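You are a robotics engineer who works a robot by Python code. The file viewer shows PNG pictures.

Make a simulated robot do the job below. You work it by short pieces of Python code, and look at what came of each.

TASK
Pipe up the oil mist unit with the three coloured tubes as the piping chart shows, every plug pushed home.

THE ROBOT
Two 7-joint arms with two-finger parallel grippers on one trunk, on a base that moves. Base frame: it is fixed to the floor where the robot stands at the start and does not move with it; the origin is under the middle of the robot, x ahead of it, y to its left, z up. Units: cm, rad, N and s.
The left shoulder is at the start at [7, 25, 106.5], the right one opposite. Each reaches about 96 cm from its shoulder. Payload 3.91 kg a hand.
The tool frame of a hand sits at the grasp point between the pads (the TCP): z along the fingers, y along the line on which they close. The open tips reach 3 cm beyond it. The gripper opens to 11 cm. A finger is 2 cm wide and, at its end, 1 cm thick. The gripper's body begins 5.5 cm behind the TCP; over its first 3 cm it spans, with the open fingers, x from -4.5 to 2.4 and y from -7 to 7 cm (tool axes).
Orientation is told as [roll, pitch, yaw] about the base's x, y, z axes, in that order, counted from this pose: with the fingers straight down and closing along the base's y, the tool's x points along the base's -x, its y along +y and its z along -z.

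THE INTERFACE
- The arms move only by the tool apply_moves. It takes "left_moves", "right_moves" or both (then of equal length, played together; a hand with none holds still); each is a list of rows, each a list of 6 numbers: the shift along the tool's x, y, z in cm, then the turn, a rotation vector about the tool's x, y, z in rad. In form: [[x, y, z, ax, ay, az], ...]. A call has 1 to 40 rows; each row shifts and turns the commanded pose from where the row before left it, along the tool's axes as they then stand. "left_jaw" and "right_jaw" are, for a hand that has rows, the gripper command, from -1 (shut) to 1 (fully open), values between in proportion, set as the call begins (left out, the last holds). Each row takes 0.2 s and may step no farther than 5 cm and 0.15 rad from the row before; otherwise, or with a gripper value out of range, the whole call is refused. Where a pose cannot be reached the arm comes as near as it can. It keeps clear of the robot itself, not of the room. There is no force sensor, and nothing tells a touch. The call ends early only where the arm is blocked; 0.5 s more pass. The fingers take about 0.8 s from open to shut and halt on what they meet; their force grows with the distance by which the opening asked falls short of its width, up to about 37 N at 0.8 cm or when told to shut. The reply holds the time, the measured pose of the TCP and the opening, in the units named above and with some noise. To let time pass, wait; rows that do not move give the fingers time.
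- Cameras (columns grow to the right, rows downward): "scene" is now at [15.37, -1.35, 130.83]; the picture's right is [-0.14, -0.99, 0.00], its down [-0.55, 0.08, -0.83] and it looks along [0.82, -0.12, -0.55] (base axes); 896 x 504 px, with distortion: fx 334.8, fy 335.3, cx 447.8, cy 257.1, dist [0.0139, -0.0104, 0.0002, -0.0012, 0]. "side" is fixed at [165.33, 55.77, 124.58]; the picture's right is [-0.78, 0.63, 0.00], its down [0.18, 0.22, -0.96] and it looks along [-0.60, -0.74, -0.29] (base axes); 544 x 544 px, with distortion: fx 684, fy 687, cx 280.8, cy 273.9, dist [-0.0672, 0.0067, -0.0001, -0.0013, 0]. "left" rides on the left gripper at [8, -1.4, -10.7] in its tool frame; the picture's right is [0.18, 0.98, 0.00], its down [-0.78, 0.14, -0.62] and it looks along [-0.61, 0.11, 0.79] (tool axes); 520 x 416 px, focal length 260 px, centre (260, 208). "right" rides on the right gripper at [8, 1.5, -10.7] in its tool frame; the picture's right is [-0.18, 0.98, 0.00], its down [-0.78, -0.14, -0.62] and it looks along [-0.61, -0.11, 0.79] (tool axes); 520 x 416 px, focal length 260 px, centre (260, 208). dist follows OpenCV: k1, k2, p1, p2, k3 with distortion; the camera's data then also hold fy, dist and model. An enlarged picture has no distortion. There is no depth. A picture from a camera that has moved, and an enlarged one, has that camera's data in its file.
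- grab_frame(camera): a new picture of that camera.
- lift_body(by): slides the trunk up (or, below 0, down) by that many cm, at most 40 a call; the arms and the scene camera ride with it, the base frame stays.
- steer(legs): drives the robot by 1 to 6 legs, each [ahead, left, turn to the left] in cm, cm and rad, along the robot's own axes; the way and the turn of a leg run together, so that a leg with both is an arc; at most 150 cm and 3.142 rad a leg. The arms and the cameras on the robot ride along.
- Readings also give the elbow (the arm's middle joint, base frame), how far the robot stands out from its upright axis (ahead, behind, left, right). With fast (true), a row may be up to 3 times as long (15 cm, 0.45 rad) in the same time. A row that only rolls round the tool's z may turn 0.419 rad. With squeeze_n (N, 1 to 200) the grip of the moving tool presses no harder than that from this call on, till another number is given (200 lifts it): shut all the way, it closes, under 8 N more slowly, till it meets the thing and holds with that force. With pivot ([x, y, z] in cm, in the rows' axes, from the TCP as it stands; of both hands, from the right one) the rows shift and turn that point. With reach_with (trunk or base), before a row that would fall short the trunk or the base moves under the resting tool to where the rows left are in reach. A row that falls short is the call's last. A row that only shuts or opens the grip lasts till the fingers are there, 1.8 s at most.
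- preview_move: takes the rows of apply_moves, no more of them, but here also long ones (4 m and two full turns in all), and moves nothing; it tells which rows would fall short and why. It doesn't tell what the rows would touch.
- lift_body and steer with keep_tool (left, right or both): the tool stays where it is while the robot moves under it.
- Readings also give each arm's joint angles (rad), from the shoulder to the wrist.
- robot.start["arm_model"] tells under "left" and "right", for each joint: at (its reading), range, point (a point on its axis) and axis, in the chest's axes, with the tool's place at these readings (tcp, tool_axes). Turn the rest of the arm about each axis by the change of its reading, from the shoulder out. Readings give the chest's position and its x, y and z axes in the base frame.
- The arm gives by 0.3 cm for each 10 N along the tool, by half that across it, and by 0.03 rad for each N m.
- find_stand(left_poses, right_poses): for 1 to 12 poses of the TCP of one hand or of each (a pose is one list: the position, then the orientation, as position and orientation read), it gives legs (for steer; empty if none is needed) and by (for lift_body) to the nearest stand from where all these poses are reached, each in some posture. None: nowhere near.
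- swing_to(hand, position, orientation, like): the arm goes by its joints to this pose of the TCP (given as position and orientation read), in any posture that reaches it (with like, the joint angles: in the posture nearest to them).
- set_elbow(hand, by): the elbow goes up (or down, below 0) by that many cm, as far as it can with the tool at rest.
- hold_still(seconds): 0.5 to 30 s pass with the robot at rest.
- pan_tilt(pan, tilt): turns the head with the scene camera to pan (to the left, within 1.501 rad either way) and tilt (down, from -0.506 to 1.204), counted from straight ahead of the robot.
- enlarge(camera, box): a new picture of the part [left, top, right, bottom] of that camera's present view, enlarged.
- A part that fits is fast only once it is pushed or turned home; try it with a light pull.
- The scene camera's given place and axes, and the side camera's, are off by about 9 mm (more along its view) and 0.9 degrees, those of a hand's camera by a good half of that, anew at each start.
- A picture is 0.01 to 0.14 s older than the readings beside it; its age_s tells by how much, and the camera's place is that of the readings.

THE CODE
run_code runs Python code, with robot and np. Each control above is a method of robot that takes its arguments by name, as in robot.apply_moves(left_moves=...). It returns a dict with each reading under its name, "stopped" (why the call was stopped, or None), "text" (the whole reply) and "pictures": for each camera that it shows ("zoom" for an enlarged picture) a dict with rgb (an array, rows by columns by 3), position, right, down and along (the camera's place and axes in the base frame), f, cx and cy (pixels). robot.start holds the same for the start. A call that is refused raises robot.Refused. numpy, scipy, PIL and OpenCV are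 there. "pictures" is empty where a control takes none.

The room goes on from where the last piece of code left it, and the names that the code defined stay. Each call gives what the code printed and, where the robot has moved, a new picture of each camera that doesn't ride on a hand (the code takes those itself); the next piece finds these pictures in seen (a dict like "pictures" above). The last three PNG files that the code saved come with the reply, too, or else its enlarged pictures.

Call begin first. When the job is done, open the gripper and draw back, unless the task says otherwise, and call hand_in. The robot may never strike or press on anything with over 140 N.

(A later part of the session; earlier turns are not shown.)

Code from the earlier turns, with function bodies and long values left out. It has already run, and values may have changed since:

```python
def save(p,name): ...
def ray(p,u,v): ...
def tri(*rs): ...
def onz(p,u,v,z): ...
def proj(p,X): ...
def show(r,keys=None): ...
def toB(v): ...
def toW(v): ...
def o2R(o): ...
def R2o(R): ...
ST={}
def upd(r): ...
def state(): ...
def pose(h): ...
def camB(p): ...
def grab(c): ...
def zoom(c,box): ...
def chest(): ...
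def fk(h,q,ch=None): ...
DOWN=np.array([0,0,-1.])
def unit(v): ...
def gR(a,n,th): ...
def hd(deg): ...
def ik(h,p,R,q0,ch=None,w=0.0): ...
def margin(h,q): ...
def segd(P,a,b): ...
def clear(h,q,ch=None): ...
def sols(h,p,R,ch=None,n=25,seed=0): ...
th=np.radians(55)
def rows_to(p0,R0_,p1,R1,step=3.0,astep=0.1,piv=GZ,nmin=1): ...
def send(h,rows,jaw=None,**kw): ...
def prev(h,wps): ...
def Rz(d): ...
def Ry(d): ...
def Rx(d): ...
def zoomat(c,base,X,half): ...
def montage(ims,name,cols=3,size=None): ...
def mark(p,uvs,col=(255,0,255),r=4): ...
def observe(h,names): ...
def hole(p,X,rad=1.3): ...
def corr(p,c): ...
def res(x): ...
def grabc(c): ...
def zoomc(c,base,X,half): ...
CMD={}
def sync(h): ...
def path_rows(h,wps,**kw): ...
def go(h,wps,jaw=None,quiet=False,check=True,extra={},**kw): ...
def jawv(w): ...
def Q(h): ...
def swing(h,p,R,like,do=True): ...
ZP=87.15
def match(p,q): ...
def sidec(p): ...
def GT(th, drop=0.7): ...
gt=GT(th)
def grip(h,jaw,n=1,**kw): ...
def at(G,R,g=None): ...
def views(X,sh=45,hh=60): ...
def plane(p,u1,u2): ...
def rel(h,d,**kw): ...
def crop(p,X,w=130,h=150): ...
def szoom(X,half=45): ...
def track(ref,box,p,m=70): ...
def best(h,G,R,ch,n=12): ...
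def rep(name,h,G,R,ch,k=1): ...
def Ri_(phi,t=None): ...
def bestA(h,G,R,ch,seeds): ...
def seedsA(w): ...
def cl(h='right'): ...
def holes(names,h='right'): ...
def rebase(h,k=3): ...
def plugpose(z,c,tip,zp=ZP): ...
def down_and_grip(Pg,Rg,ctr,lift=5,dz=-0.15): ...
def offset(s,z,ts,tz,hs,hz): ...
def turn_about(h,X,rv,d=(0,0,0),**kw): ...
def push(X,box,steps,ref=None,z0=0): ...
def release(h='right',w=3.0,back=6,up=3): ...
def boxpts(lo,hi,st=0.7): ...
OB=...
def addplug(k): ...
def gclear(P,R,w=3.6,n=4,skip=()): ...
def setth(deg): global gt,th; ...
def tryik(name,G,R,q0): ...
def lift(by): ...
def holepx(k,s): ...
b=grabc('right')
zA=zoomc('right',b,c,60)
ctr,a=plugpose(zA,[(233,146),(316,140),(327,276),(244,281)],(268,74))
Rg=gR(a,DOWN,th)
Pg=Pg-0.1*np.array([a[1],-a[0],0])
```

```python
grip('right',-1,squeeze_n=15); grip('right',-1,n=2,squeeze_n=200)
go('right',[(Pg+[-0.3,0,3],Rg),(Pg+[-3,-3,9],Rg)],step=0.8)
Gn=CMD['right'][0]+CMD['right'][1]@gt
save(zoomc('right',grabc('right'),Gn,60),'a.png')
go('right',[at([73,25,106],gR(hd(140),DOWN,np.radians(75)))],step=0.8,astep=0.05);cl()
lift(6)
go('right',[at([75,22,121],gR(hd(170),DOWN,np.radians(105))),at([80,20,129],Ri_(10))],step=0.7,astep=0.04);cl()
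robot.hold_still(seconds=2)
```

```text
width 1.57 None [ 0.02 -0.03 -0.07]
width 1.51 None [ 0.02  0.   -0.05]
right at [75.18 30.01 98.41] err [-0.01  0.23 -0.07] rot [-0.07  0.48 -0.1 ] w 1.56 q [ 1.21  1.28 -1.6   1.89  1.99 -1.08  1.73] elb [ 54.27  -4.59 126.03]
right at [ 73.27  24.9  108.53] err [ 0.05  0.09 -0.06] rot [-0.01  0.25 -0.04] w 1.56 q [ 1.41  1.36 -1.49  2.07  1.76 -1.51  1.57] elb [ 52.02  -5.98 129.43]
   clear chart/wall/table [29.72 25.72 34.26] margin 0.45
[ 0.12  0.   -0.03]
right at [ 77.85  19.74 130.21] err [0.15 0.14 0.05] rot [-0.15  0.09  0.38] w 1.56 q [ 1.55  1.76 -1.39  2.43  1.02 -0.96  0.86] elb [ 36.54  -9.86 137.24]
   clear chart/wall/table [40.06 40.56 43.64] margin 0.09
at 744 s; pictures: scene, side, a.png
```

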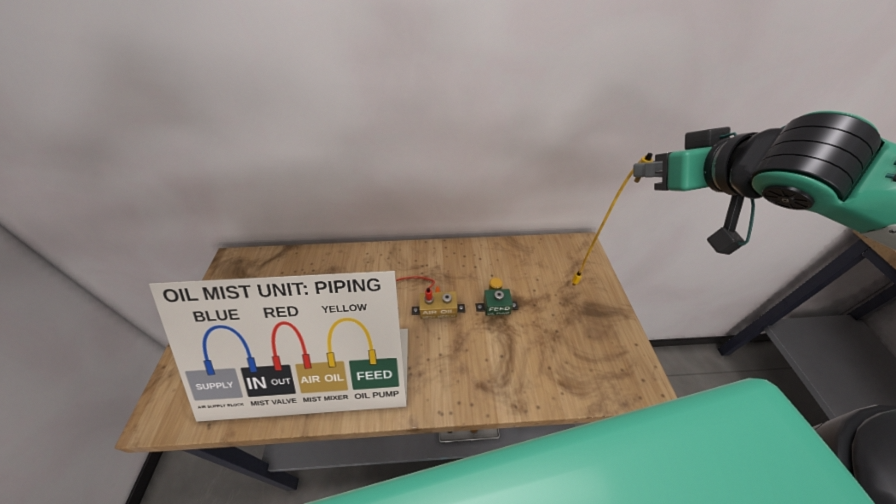

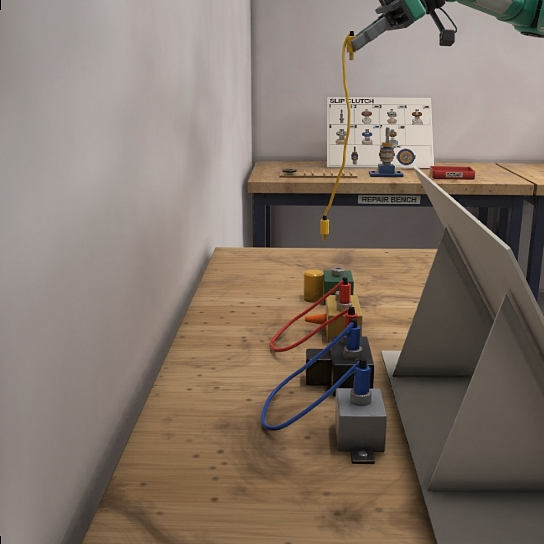

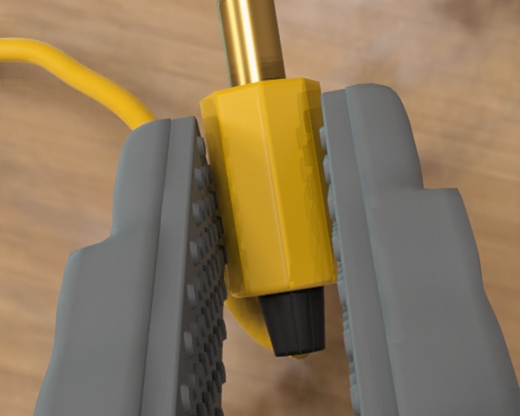

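```python
Xt,e=tri(ray(sidec(camB(seen['side'])),325,238),ray(camB(seen['scene']),574,285)); print(Xt,e)
off=Xt-np.array([80,20,129.]); Gc=np.array([95.5,13,86.3])-off; print(off,Gc)
R5=Ri_(5)
go('right',[at(Gc+[0,0,4],R5)],step=0.5)
robot.hold_still(seconds=2.5)
go('right',[at(Gc,R5)],step=0.5)
go('right',[at(Gc+[-1,3,-2.7],R5),at(Gc+[-2.5,8,-6],R5),at([86.5,27,112],R5)],step=0.5);cl()
robot.hold_still(seconds=0.5)
sA=sidec(zoom('side',[190,150,400,360]))
go('right',[at([84.5,33,106],R5),at([82.8,38.4,99.5],R5)],step=0.5);cl()
robot.hold_still(seconds=0.5)
sB=sidec(zoom('side',[190,150,400,360]))
montage([sA['rgb'],sB['rgb']],'a.png')
```

```text
[84.31 20.04 92.46] [0.18 0.18]
[  4.31   0.04 -36.54] [ 91.19  12.96 122.84]
right at [ 89.09  12.85 127.95] err [ 0.22  0.09 -0.05] rot [-0.07  0.39  0.13] w 1.56 q [ 1.47  1.62 -1.41  2.07  1.   -0.84  0.77] elb [ 42.47  -9.05 137.12]
right at [ 88.97  12.93 123.76] err [ 0.11  0.17 -0.24] rot [-0.07  0.39  0.13] w 1.56 q [ 1.41  1.62 -1.46  2.07  0.88 -0.76  0.86] elb [ 42.56  -9.21 136.58]
right at [ 84.24  26.95 113.17] err [0.06 0.15 0.01] rot [-0.03  0.34 -0.05] w 1.56 q [ 1.32  1.36 -1.71  2.27  0.28 -1.    1.49] elb [ 51.78  -5.75 134.08]
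   clear chart/wall/table [27.4  34.03 31.51] margin 0.24
right at [ 80.52  38.53 100.86] err [0.04 0.33 0.2 ] rot [-0.1   0.33 -0.03] w 1.56 q [ 1.07  0.98 -1.79  2.18 -0.06 -1.27  1.77] elb [ 61.54   2.54 125.14]
   clear chart/wall/table [15.72 37.85 19.16] margin 0.34
at 773 s; pictures: scene, side, a.png
```

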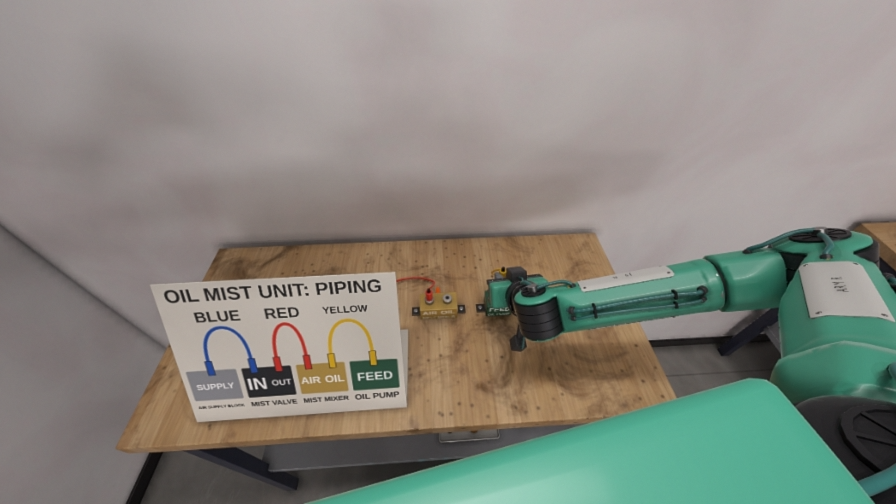

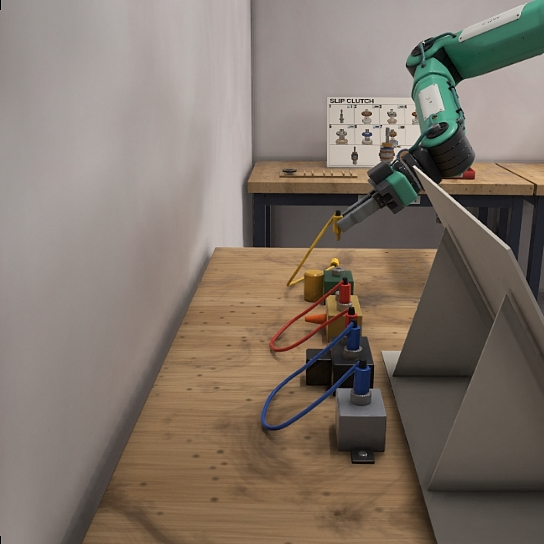

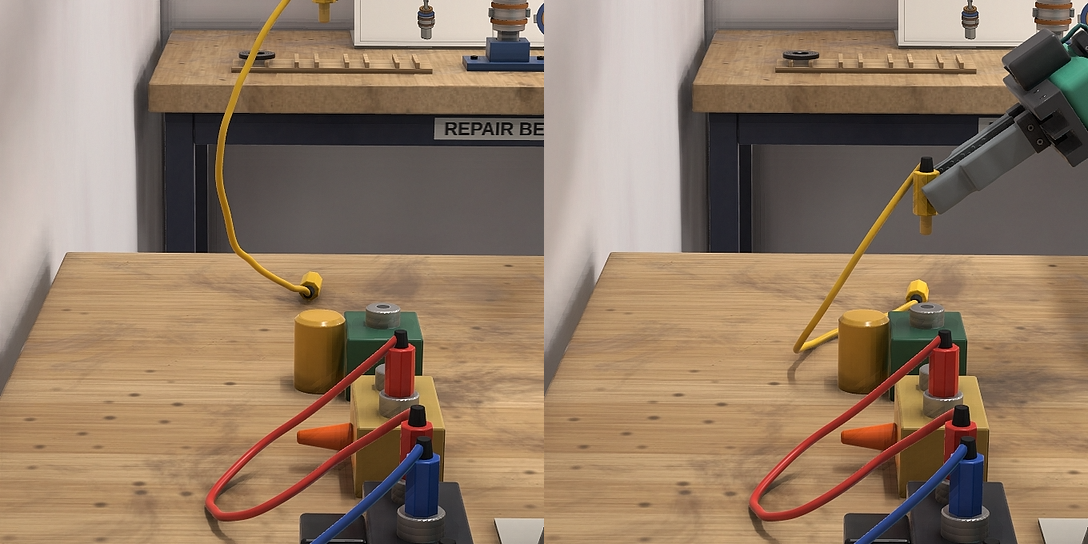

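```python
print(CMD['right'], gt, th)
r=robot.grab_frame(camera='side')
r2=robot.grab_frame(camera='scene')
r3=robot.grab_frame(camera='right')
from PIL import Image
Image.fromarray(r['pictures']['side']['rgb']).save('a1.png')
Image.fromarray(r2['pictures']['scene']['rgb']).save('a2.png')
Image.fromarray(r3['pictures']['right']['rgb']).save('a3.png')
```

```text
(array([ 80.48,  38.2 , 100.66]), array([[-0.57, -0.09,  0.82],
       [-0.05,  1.  ,  0.07],
       [-0.82,  0.  , -0.57]])) [-0.39  0.    2.57] 0.9599310885968813
at 773 s; pictures: a1.png, a2.png, a3.png
```

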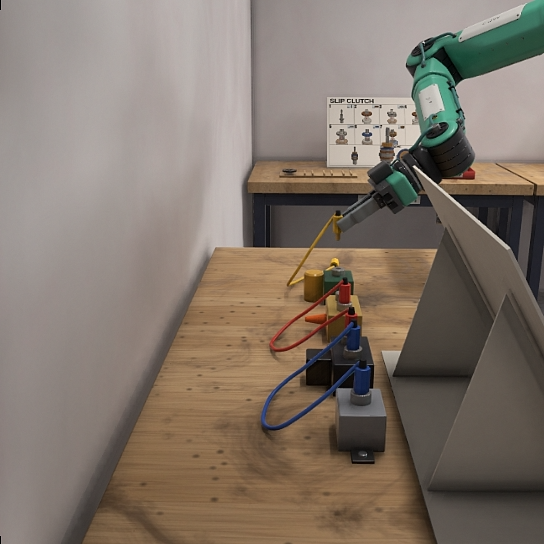

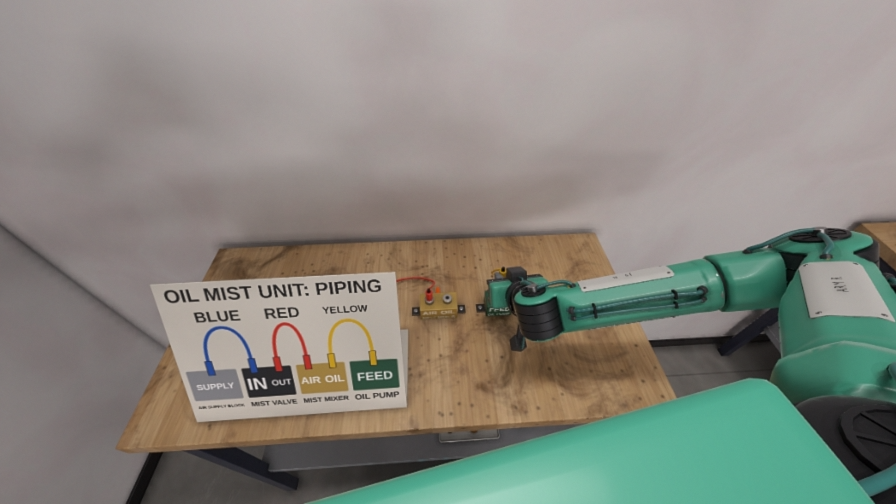

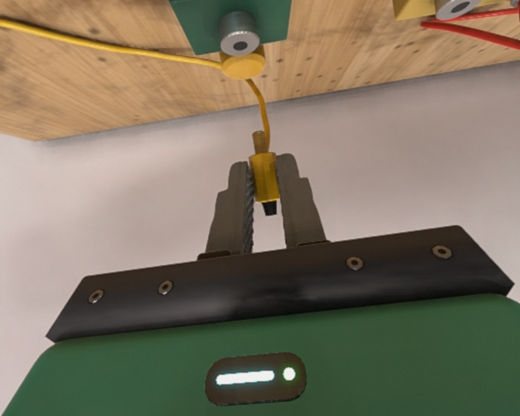

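```python
print(gclear(*at([82.8,38.4,93.1],R5),w=1.7,n=5))
go('right',[at([82.8,38.4,95.8],R5)],step=0.8)
X=np.array([82.8,38.4,92.5])
s,z=views(X,sh=30,hh=60)
save(s,'a.png'); save(z,'b.png')
s2=szoom(np.array([85,25,88.]),half=70); save(s2,'c.png')
```

```text
[(0.0, 'pFEED', 'f2'), (0.2, 'pFEED', 'f1'), (1.2, 'pump', 'f2'), (1.2, 'pump', 'f1'), (2.1, 'pFEED', 'F2')]
right at [80.32 38.39 97.13] err [-0.16  0.19  0.17] rot [-0.1   0.33 -0.03] w 1.56 q [ 1.01  0.95 -1.81  2.1  -0.13 -1.24  1.82] elb [ 61.41   3.53 123.52]
at 774 s; pictures: scene, side, a.png, b.png, c.png
```

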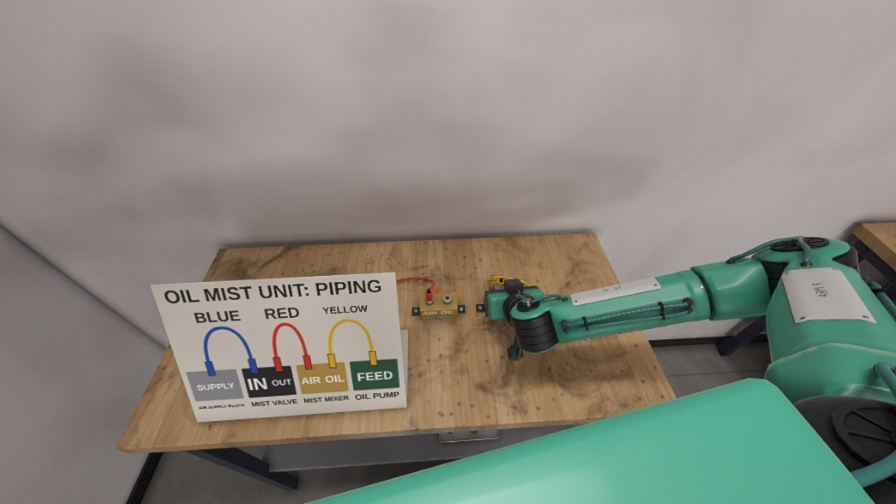

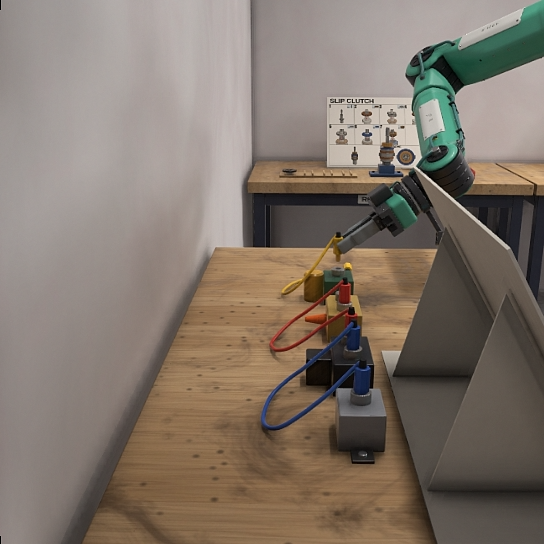

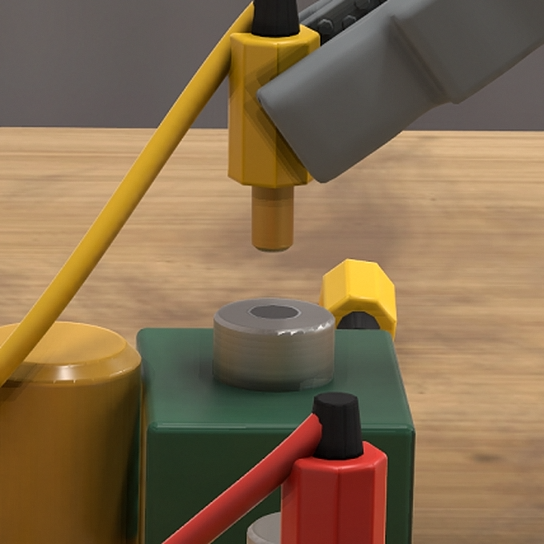

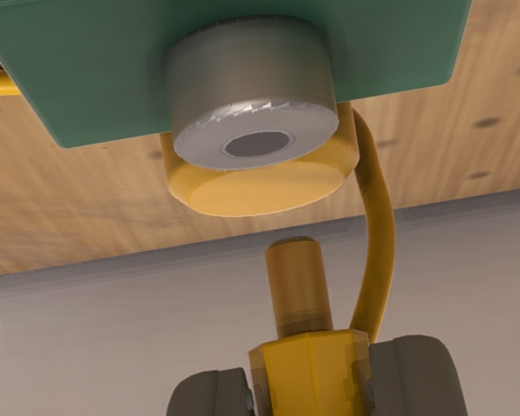

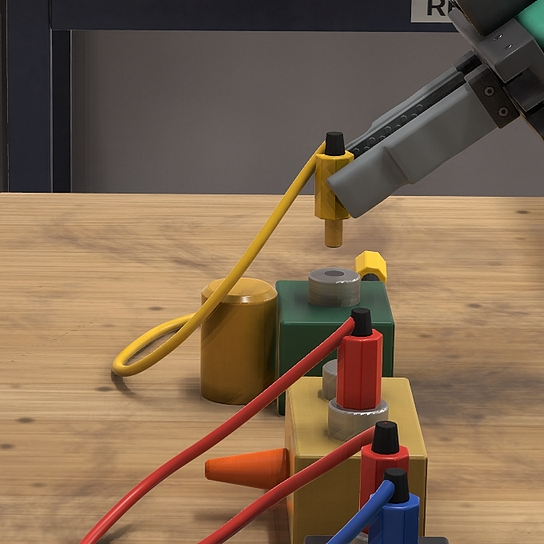

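```python
T,H=offset(s,z,(272,245),(292,244),(274,312),(257,144))
d=H-T; d[2]+=0.3
print(d)
if np.linalg.norm(d[:2])<0.6:
    rel('right',d,step=0.3)
    s,z=views(np.array([82.8,38.4,92.2]),sh=25,hh=45)
    save(s,'a.png'); save(z,'b.png')
```

```text
tip [82.82 38.77 93.14] 0.06 hole [82.73 38.5  91.74] 0.06 d [-0.09 -0.28 -1.39] tip in tool [1.8  0.17 4.37]
[-0.09 -0.28 -1.09]
right at [80.3  38.13 96.1 ] err [-0.08  0.22  0.24] rot [-0.1   0.33 -0.03] w 1.56 q [ 0.99  0.95 -1.81  2.08 -0.15 -1.23  1.83] elb [ 60.94   3.17 122.81]
at 776 s; pictures: scene, side, a.png, b.png
```

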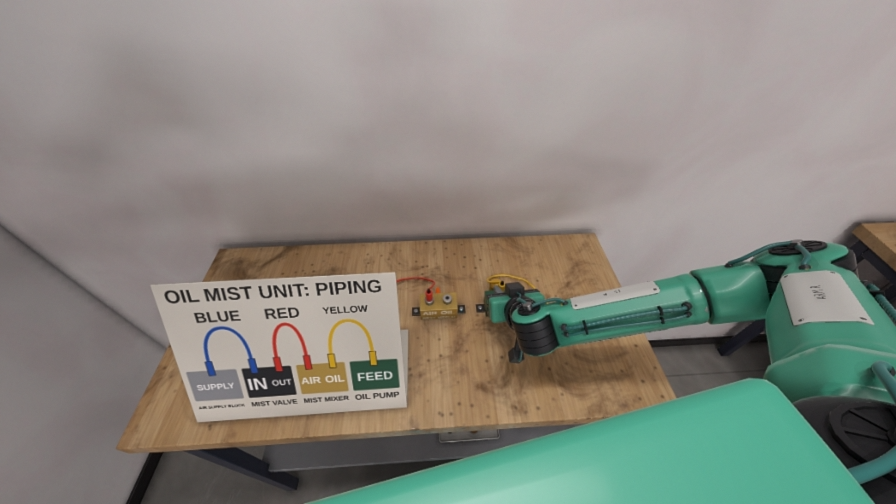

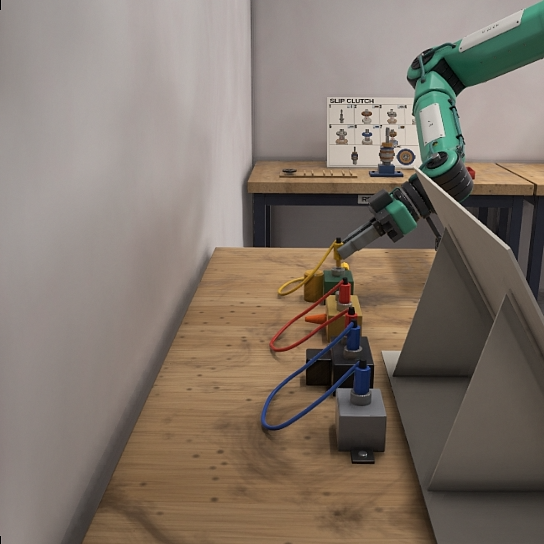

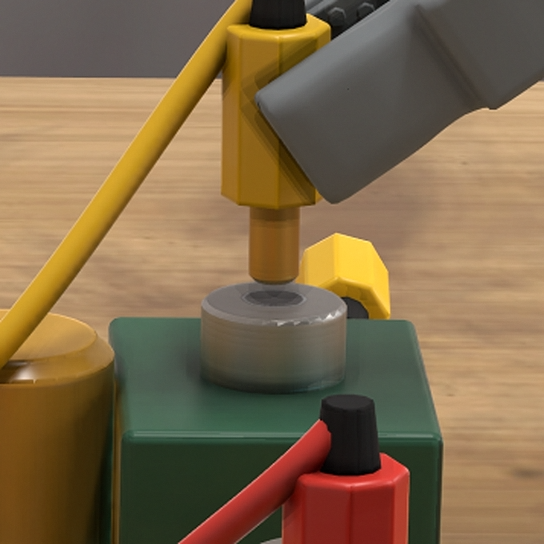

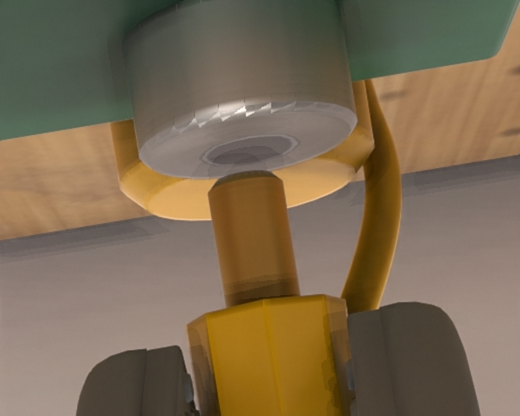

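```python
T,H=offset(s,z,(274,277),(246,181),(274,298),(250,152))
d=H-T; d[2]=0
rel('right',d,step=0.2)
rel('right',[0,0,-0.27],step=0.15)
s,z=views(np.array([82.8,38.4,92.2]),sh=25,hh=45)
save(s,'a.png'); save(z,'b.png')
ref=szoom(np.array([82.8,38.4,92.4])); save(ref,'c.png')
```

```text
tip [82.73 38.3  92.03] 0.07 hole [82.73 38.39 91.72] 0.06 d [-0.    0.09 -0.3 ] tip in tool [ 1.92 -0.04  4.34]
right at [80.2  38.02 95.99] err [-0.18  0.01  0.13] rot [-0.1   0.33 -0.03] w 1.56 q [ 0.99  0.95 -1.81  2.08 -0.16 -1.23  1.84] elb [ 61.2    3.32 122.9 ]
right at [80.26 38.1  95.82] err [-0.13  0.09  0.23] rot [-0.1   0.33 -0.03] w 1.56 q [ 0.99  0.94 -1.81  2.08 -0.16 -1.22  1.84] elb [ 60.87   3.47 122.57]
at 777 s; pictures: scene, side, a.png, b.png, c.png
```

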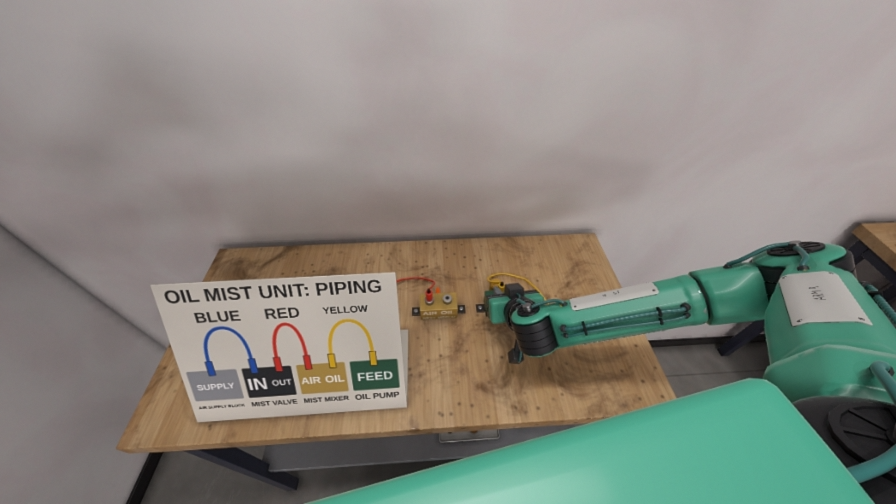

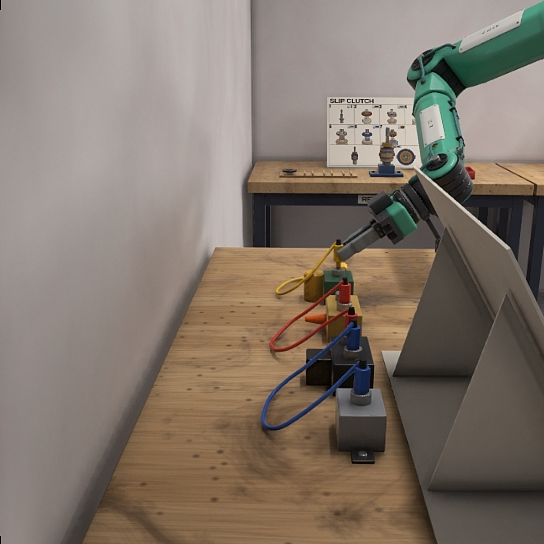

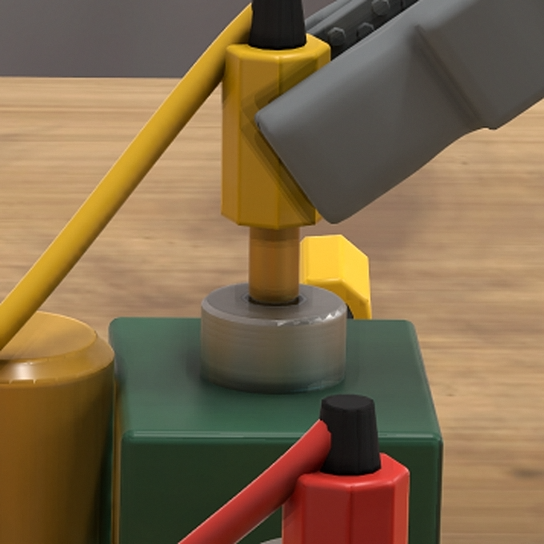

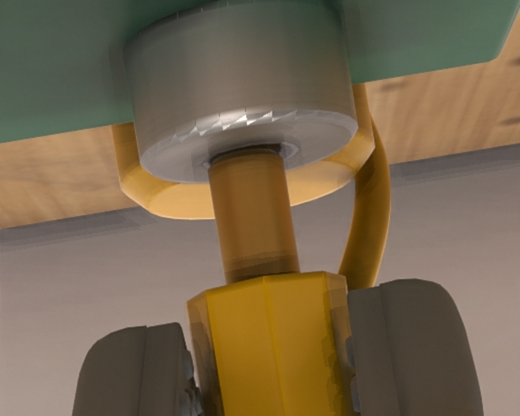

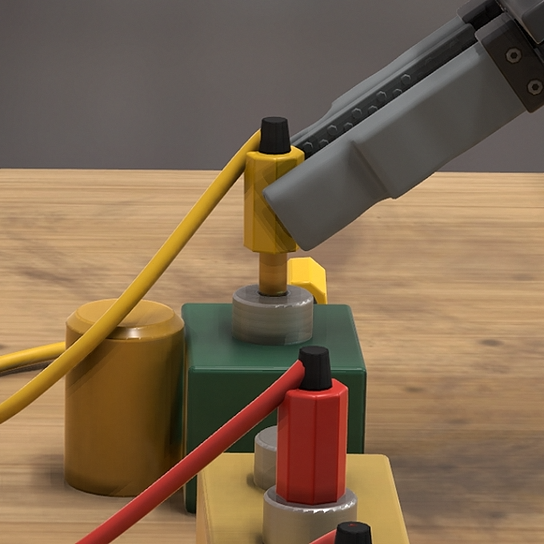

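```python
X=[82.8,38.4,92.4]; box=(246,116,304,215)
ref,zc=push(X,box,[0.4,0.4,0.4,0.3],ref=ref)
```

```text
cmd 0.40  seen down 0.36  x -0.00  (0.98) read [-0.15  0.1   0.15] [ 0.01  0.28 -0.  ] 1.56
cmd 0.80  seen down 0.63  x -0.02  (0.96) read [-0.25  0.15  0.49] [ 0.07 -0.06  0.16] 1.56
cmd 1.20  seen down 0.82  x -0.03  (0.96) read [-0.26  0.11  0.63] [ 0.04 -0.12  0.28] 1.56
cmd 1.50  seen down 0.96  x -0.05  (0.95) read [-0.17  0.07  0.66] [ 0.04 -0.4  -0.05] 1.56
at 781 s; pictures: scene, side, a.png, b.png
```

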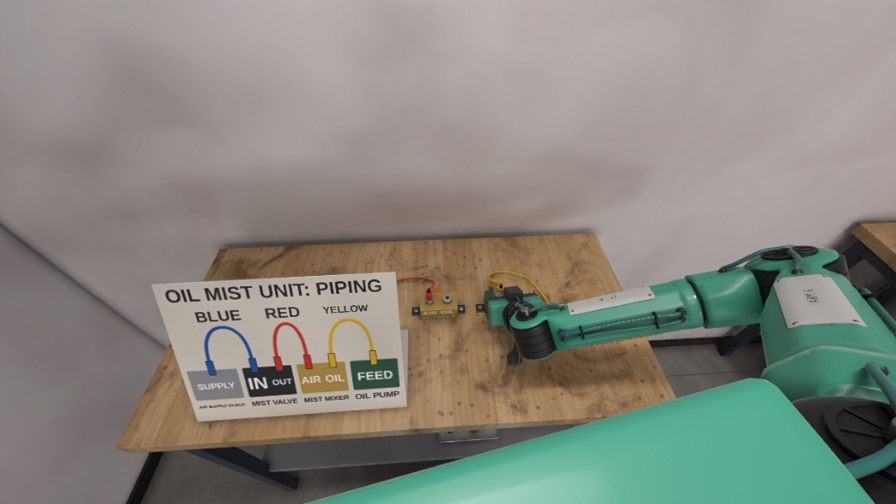

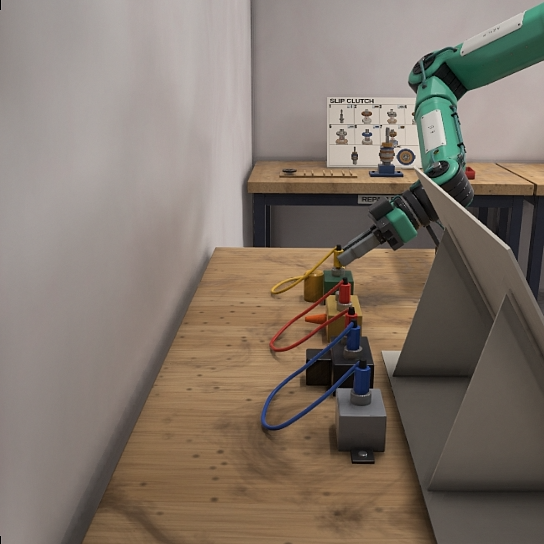

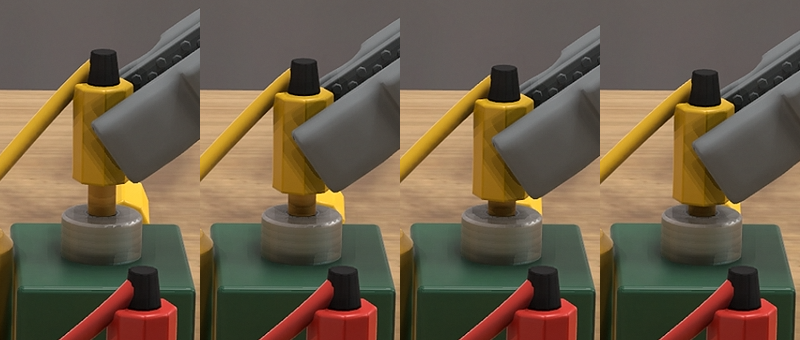

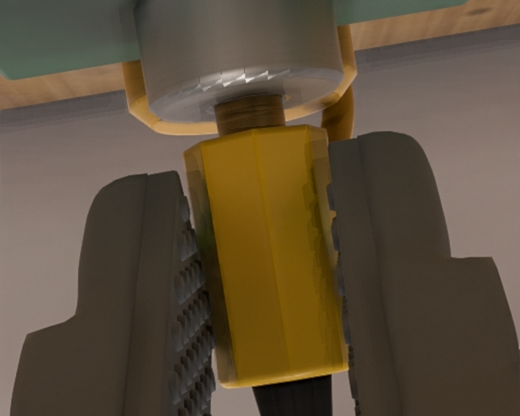

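```python
rel('right',0.08*hd(5),step=0.1)
ref,zc=push(X,box,[0.25,0.2,0.2],ref=ref,z0=zc)
```

```text
right at [80.22 38.08 94.75] err [-0.25  0.06  0.66] rot [ 0.01 -0.46 -0.1 ] w 1.56 q [ 0.96  0.93 -1.81  2.05 -0.2  -1.22  1.86] elb [ 60.69   3.87 122.05]
cmd 1.75  seen down 1.34  x -0.05  (0.88) read [-0.31  0.06  0.63] [ 0.12 -0.22  0.15] 1.56
cmd 1.95  seen down 1.35  x -0.05  (0.90) read [-0.27  0.06  0.76] [ 0.07 -0.4   0.05] 1.56
cmd 2.15  seen down 1.42  x -0.07  (0.87) read [-0.29  0.07  0.94] [ 0.07 -0.8   0.01] 1.56
at 783 s; pictures: scene, side, a.png, b.png
```

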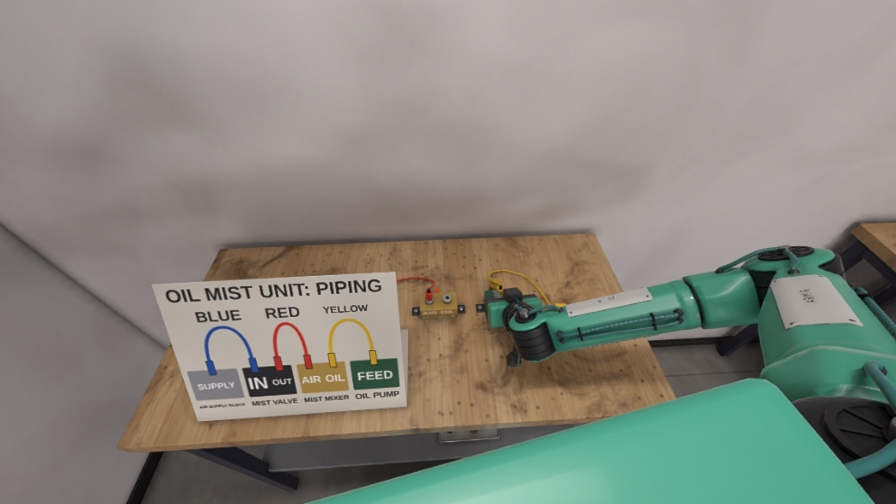

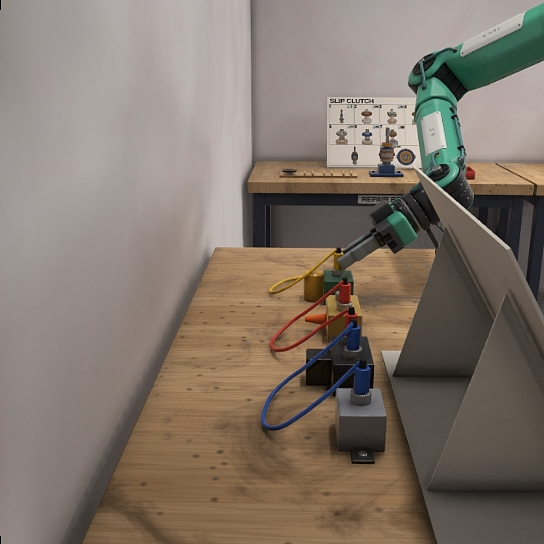

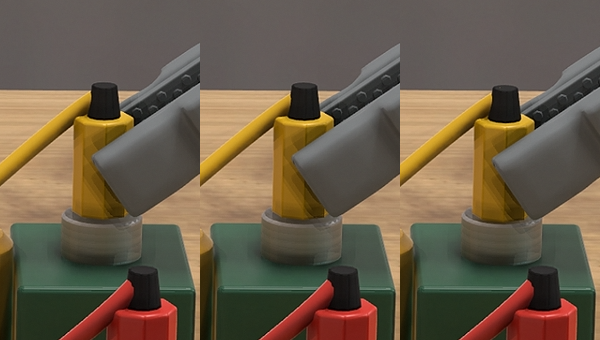

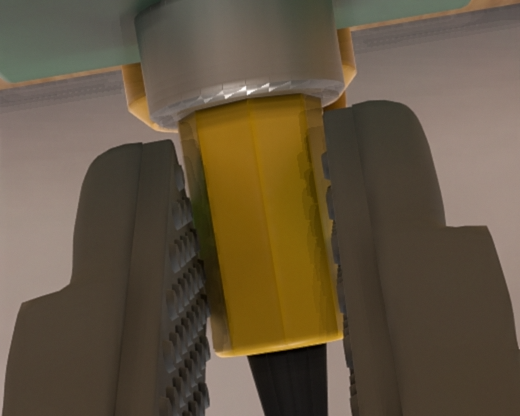

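```python
rel('right',-0.08*hd(5),step=0.1,quiet=True)
ref,zc=push(X,box,[-0.7,-0.3,-0.1,0.4],ref=ref,z0=zc)
```

```text
cmd 1.45  seen down 1.42  x -0.04  (0.87) read [-0.17  0.09  0.27] [-0.1  -0.01  0.04] 1.56
cmd 1.15  seen down 1.41  x 0.01  (0.87) read [-0.14  0.07  0.01] [-0.02  0.57  0.17] 1.56
cmd 1.05  seen down 1.41  x 0.02  (0.87) read [-0.    0.17 -0.11] [0.   0.74 0.16] 1.56
cmd 1.45  seen down 1.39  x 0.01  (0.87) read [-0.04  0.17  0.27] [0.04 0.29 0.1 ] 1.56
at 786 s; pictures: scene, side, a.png, b.png
```

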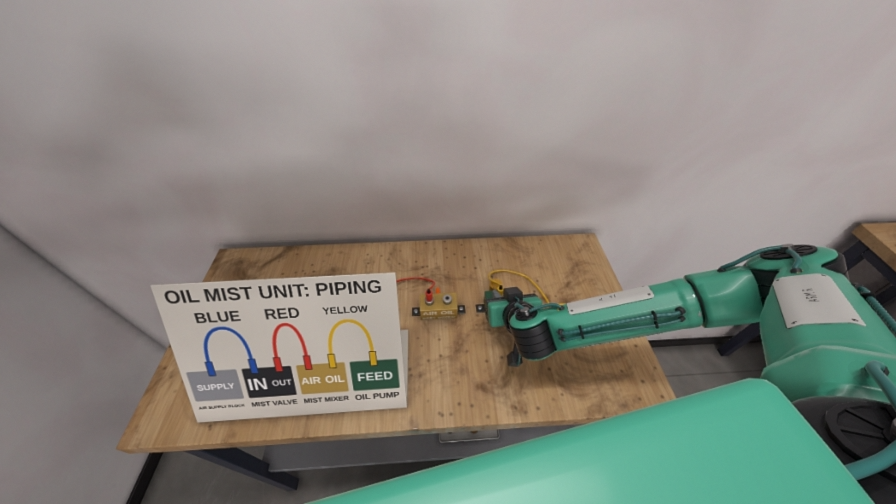

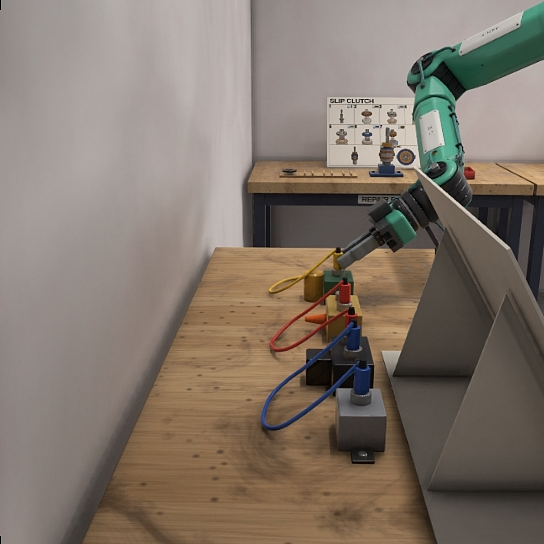

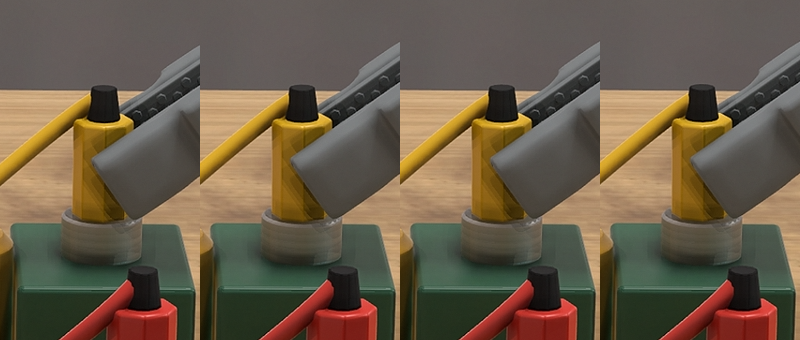

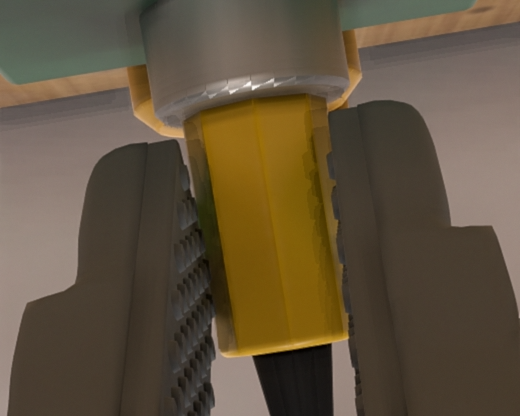

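```python
release(w=2.8,back=6,up=8); addplug('FEED')
robot.hold_still(seconds=3)
b=grabc('right'); save(b,'a.png')
s2=szoom(np.array([85,28,90.]),half=80); save(s2,'b.png')
z=zoom('scene',[450,240,610,330]); save(z,'c.png')
```

```text
width 2.87 None [-0.16  0.09  0.14]
right at [ 75.33  37.66 105.84] err [-0.16  0.08  0.25] rot [0.03 0.4  0.22] w 2.87 q [ 1.07  1.06 -1.76  2.38 -0.04 -1.39  1.73] elb [ 59.18   0.05 126.61]
at 793 s; pictures: scene, side, a.png, b.png, c.png
```

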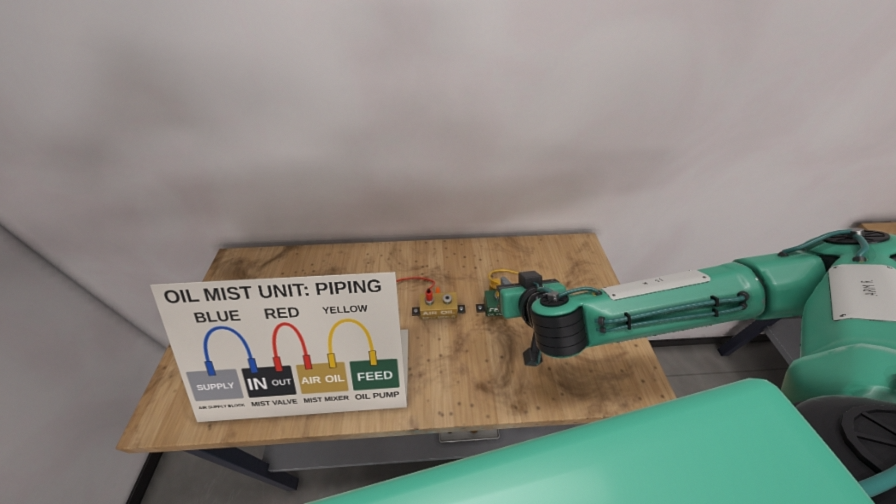

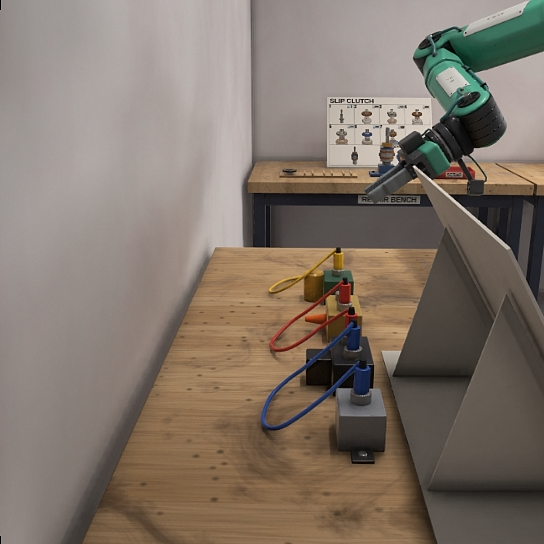

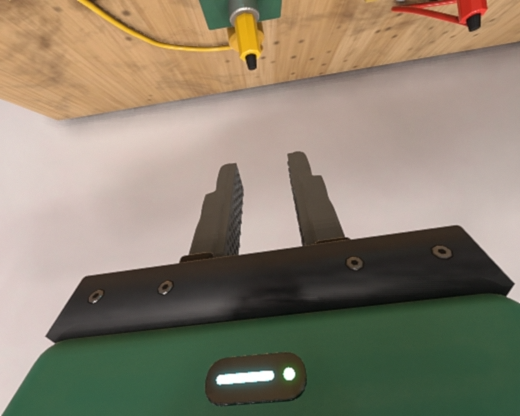

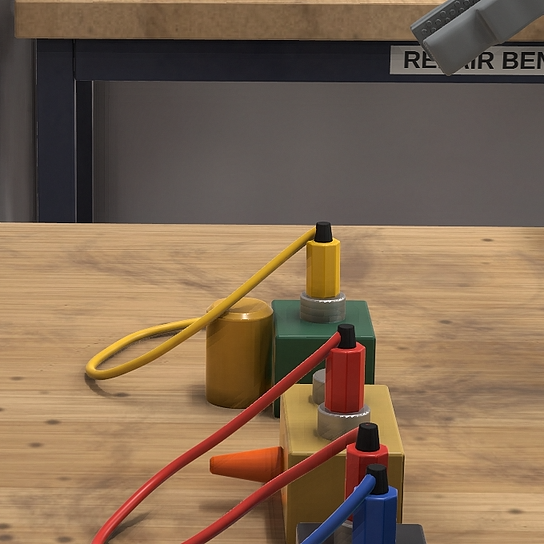

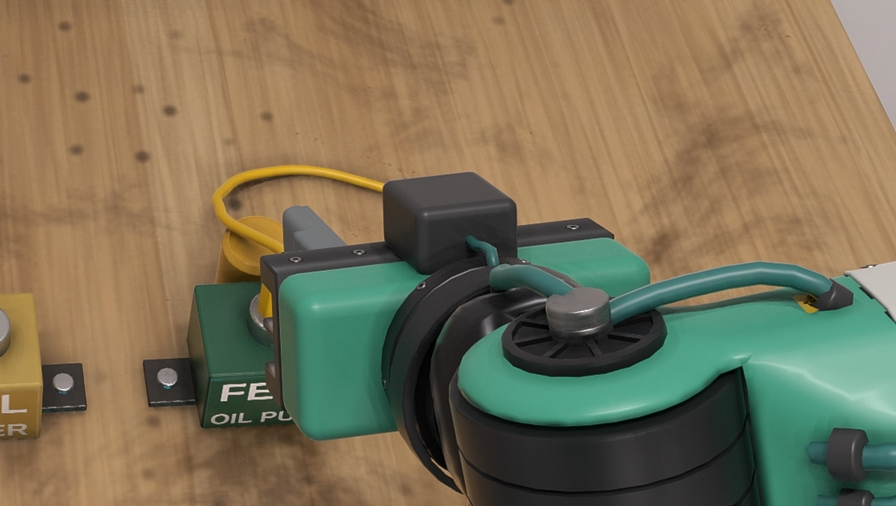

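```python
q0=np.array(ST['right_joint angles'])
print(q0, [j['range'] for j in robot.start['arm_model']['right']['joints']] if 'joints' in robot.start['arm_model']['right'] else robot.start['arm_model']['right'].keys())
print(list(OB.keys()))
q=q0
for ang,t in [(180,90),(210,90),(240,80),(260,65),(270,55)]:
    R=gR(hd(ang),DOWN,np.radians(t)); q=tryik(f'{ang},{t}',[80,22,101],R,q)
for ang in [240,255,270,285]:
    R=gR(hd(ang),DOWN,th); tryik(f'low {ang}',[83,20,87.15],R,q)
```

```text
[ 1.07  1.06 -1.76  2.38 -0.04 -1.39  1.73] dict_keys(['at', 'range', 'point', 'axis', 'slides', 'tcp', 'tool_axes'])
['supply', 'valve', 'sol', 'mixer', 'noz', 'pump', 'res', 'chart', 'pSUPPLY', 'pIN', 'pOUT', 'pAIR', 'pOIL', 'pFEED', 'plugSUPPLY', 'plugIN', 'plugOUT', 'plugAIR', 'tab', 'plugFEED']
180,90 [ 1.38  1.26 -1.73  1.92  1.39 -1.27  0.88] e 0.00 marg 0.60 [31.6  22.9  29.77] elb [ 55.53  -3.81 133.89] [(13.8, 'plugFEED', 'f1'), (14.4, 'plugFEED', 'F1')]
210,90 [ 1.39  1.26 -1.75  1.91  1.4  -1.26  0.35] e 0.01 marg 0.60 [30.97 22.86 29.77] elb [ 55.49  -3.85 134.05] [(14.1, 'plugFEED', 'f1'), (14.5, 'pump', 'f1')]
240,80 [ 1.43  1.16 -1.79  1.86  1.39 -1.43 -0.13] e 0.00 marg 0.58 [29.7  20.83 29.51] elb [ 58.69  -1.71 134.01] [(15.2, 'plugFEED', 'f1'), (15.3, 'pump', 'f1')]
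260,65 [ 1.46  1.03 -1.87  1.86  1.25 -1.63 -0.32] e 0.02 marg 0.38 [26.33 20.99 27.93] elb [ 62.6   1.6 133.9] [(14.0, 'plugFEED', 'motor'), (15.8, 'plugFEED', 'F1')]
270,55 [ 1.47  0.96 -1.94  1.88  1.13 -1.73 -0.38] e 0.00 marg 0.27 [22.32 22.51 26.1 ] elb [ 64.68   3.76 133.79] [(12.3, 'plugFEED', 'motor'), (14.4, 'plugFEED', 'rail')]
low 240 [ 1.22  0.78 -1.89  1.35  1.31 -1.57 -0.17] e 0.00 marg 0.44 [28.81 13.49 12.25] elb [ 67.21   9.22 126.21] [(5.9, 'plugFEED', 'body'), (6.3, 'tab', 'motor')]
low 255 [ 1.25  0.8  -1.95  1.45  1.17 -1.53 -0.29] e 0.00 marg 0.48 [26.58 16.39 12.25] elb [ 67.01   8.59 126.9 ] [(5.6, 'plugFEED', 'wrist'), (6.0, 'tab', 'motor')]
low 270 [ 1.26  0.83 -2.    1.56  1.03 -1.48 -0.42] e 0.00 marg 0.53 [25.1  19.51 12.25] elb [ 66.54   7.64 127.56] [(5.2, 'plugFEED', 'wrist'), (6.1, 'tab', 'motor')]
low 285 [ 1.28  0.87 -2.04  1.66  0.88 -1.41 -0.55] e 0.00 marg 0.52 [24.6  22.63 12.25] elb [ 65.77   6.37 128.2 ] [(5.6, 'plugFEED', 'wrist'), (6.0, 'tab', 'motor')]
at 793 s; pictures: none, as the robot has not moved
```

```python
p,R=CMD['right']
R1=gR(hd(190),DOWN,np.radians(95)); R2=gR(hd(230),DOWN,np.radians(80)); R3=gR(hd(262),DOWN,np.radians(62))
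go('right',[at([78,30,105],R1),at([80,25,103],R2),at([82,22,99],R3)],jaw=jawv(4.2),step=2,astep=0.1)
b=grabc('right'); save(b,'a.png')
z=zoom('scene',[450,240,610,330]); save(z,'c.png')
```

```text
right at [ 82.23  22.86 101.57] err [0.11 0.   0.12] rot [0.34 0.52 0.35] w 4.24 q [ 1.44  0.97 -1.89  1.78  1.22 -1.62 -0.37] elb [ 64.13   3.44 133.31]
at 798 s; pictures: scene, side, a.png, c.png
```

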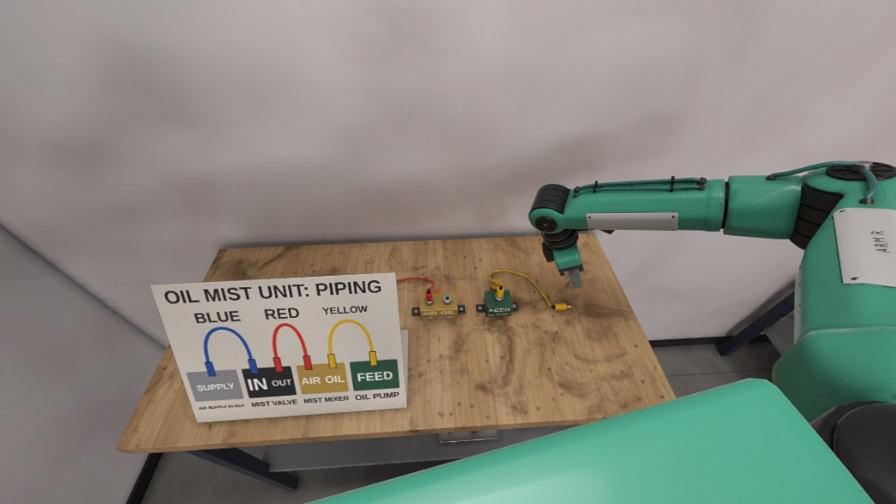

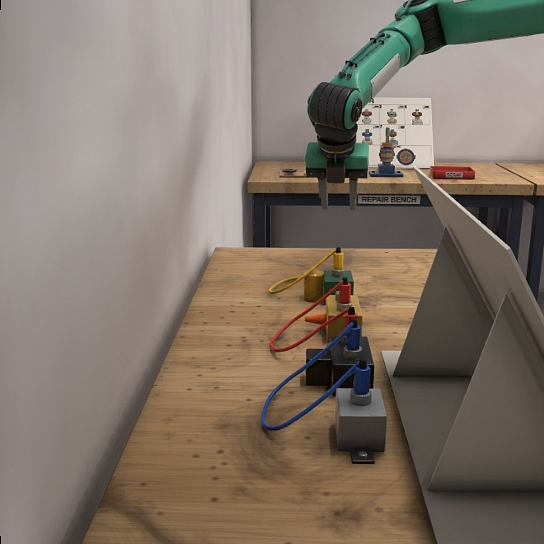

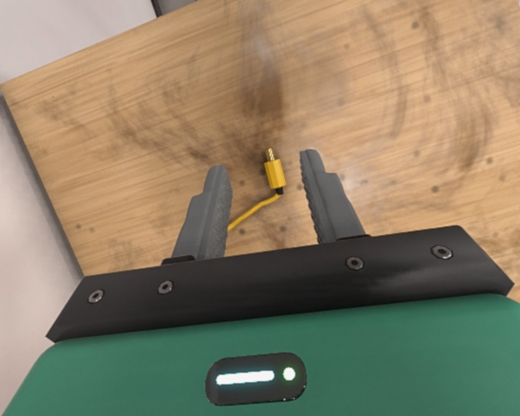

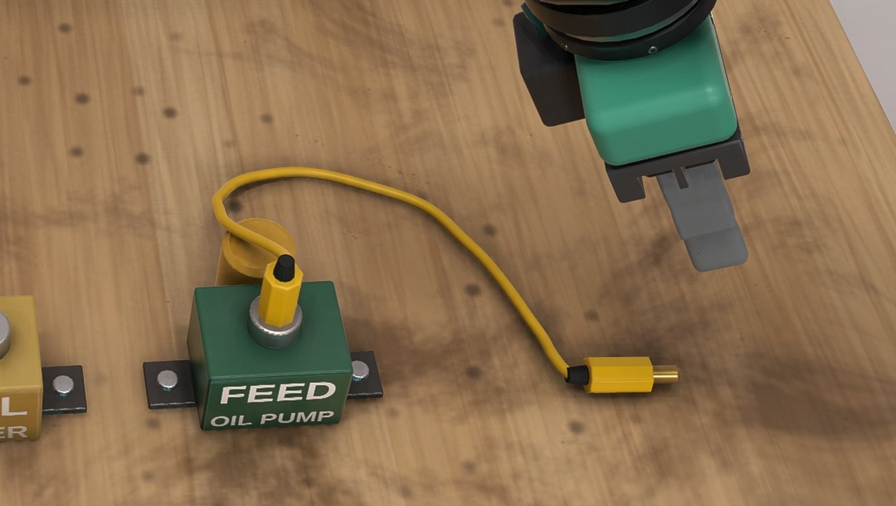

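```python
c0=onz(b,274,175,ZP); a0=unit(onz(b,269,149,ZP)-onz(b,277,188,ZP)); print(c0,a0)
Rg=gR(a0,DOWN,th)
go('right',[at(c0+[0,0,6],Rg)],step=1.2,astep=0.06)
b=grabc('right'); z=zoomc('right',b,c0,55); save(z,'a.png')
```

```text
[81.98 22.42 87.15] [-0.09 -1.    0.  ]
right at [81.99 23.71 95.68] err [-0.09  0.13  0.2 ] rot [0.01 0.23 0.38] w 4.24 q [ 1.36  0.85 -1.97  1.68  1.13 -1.62 -0.33] elb [ 66.78   7.13 130.55]
at 799 s; pictures: scene, side, a.png
```

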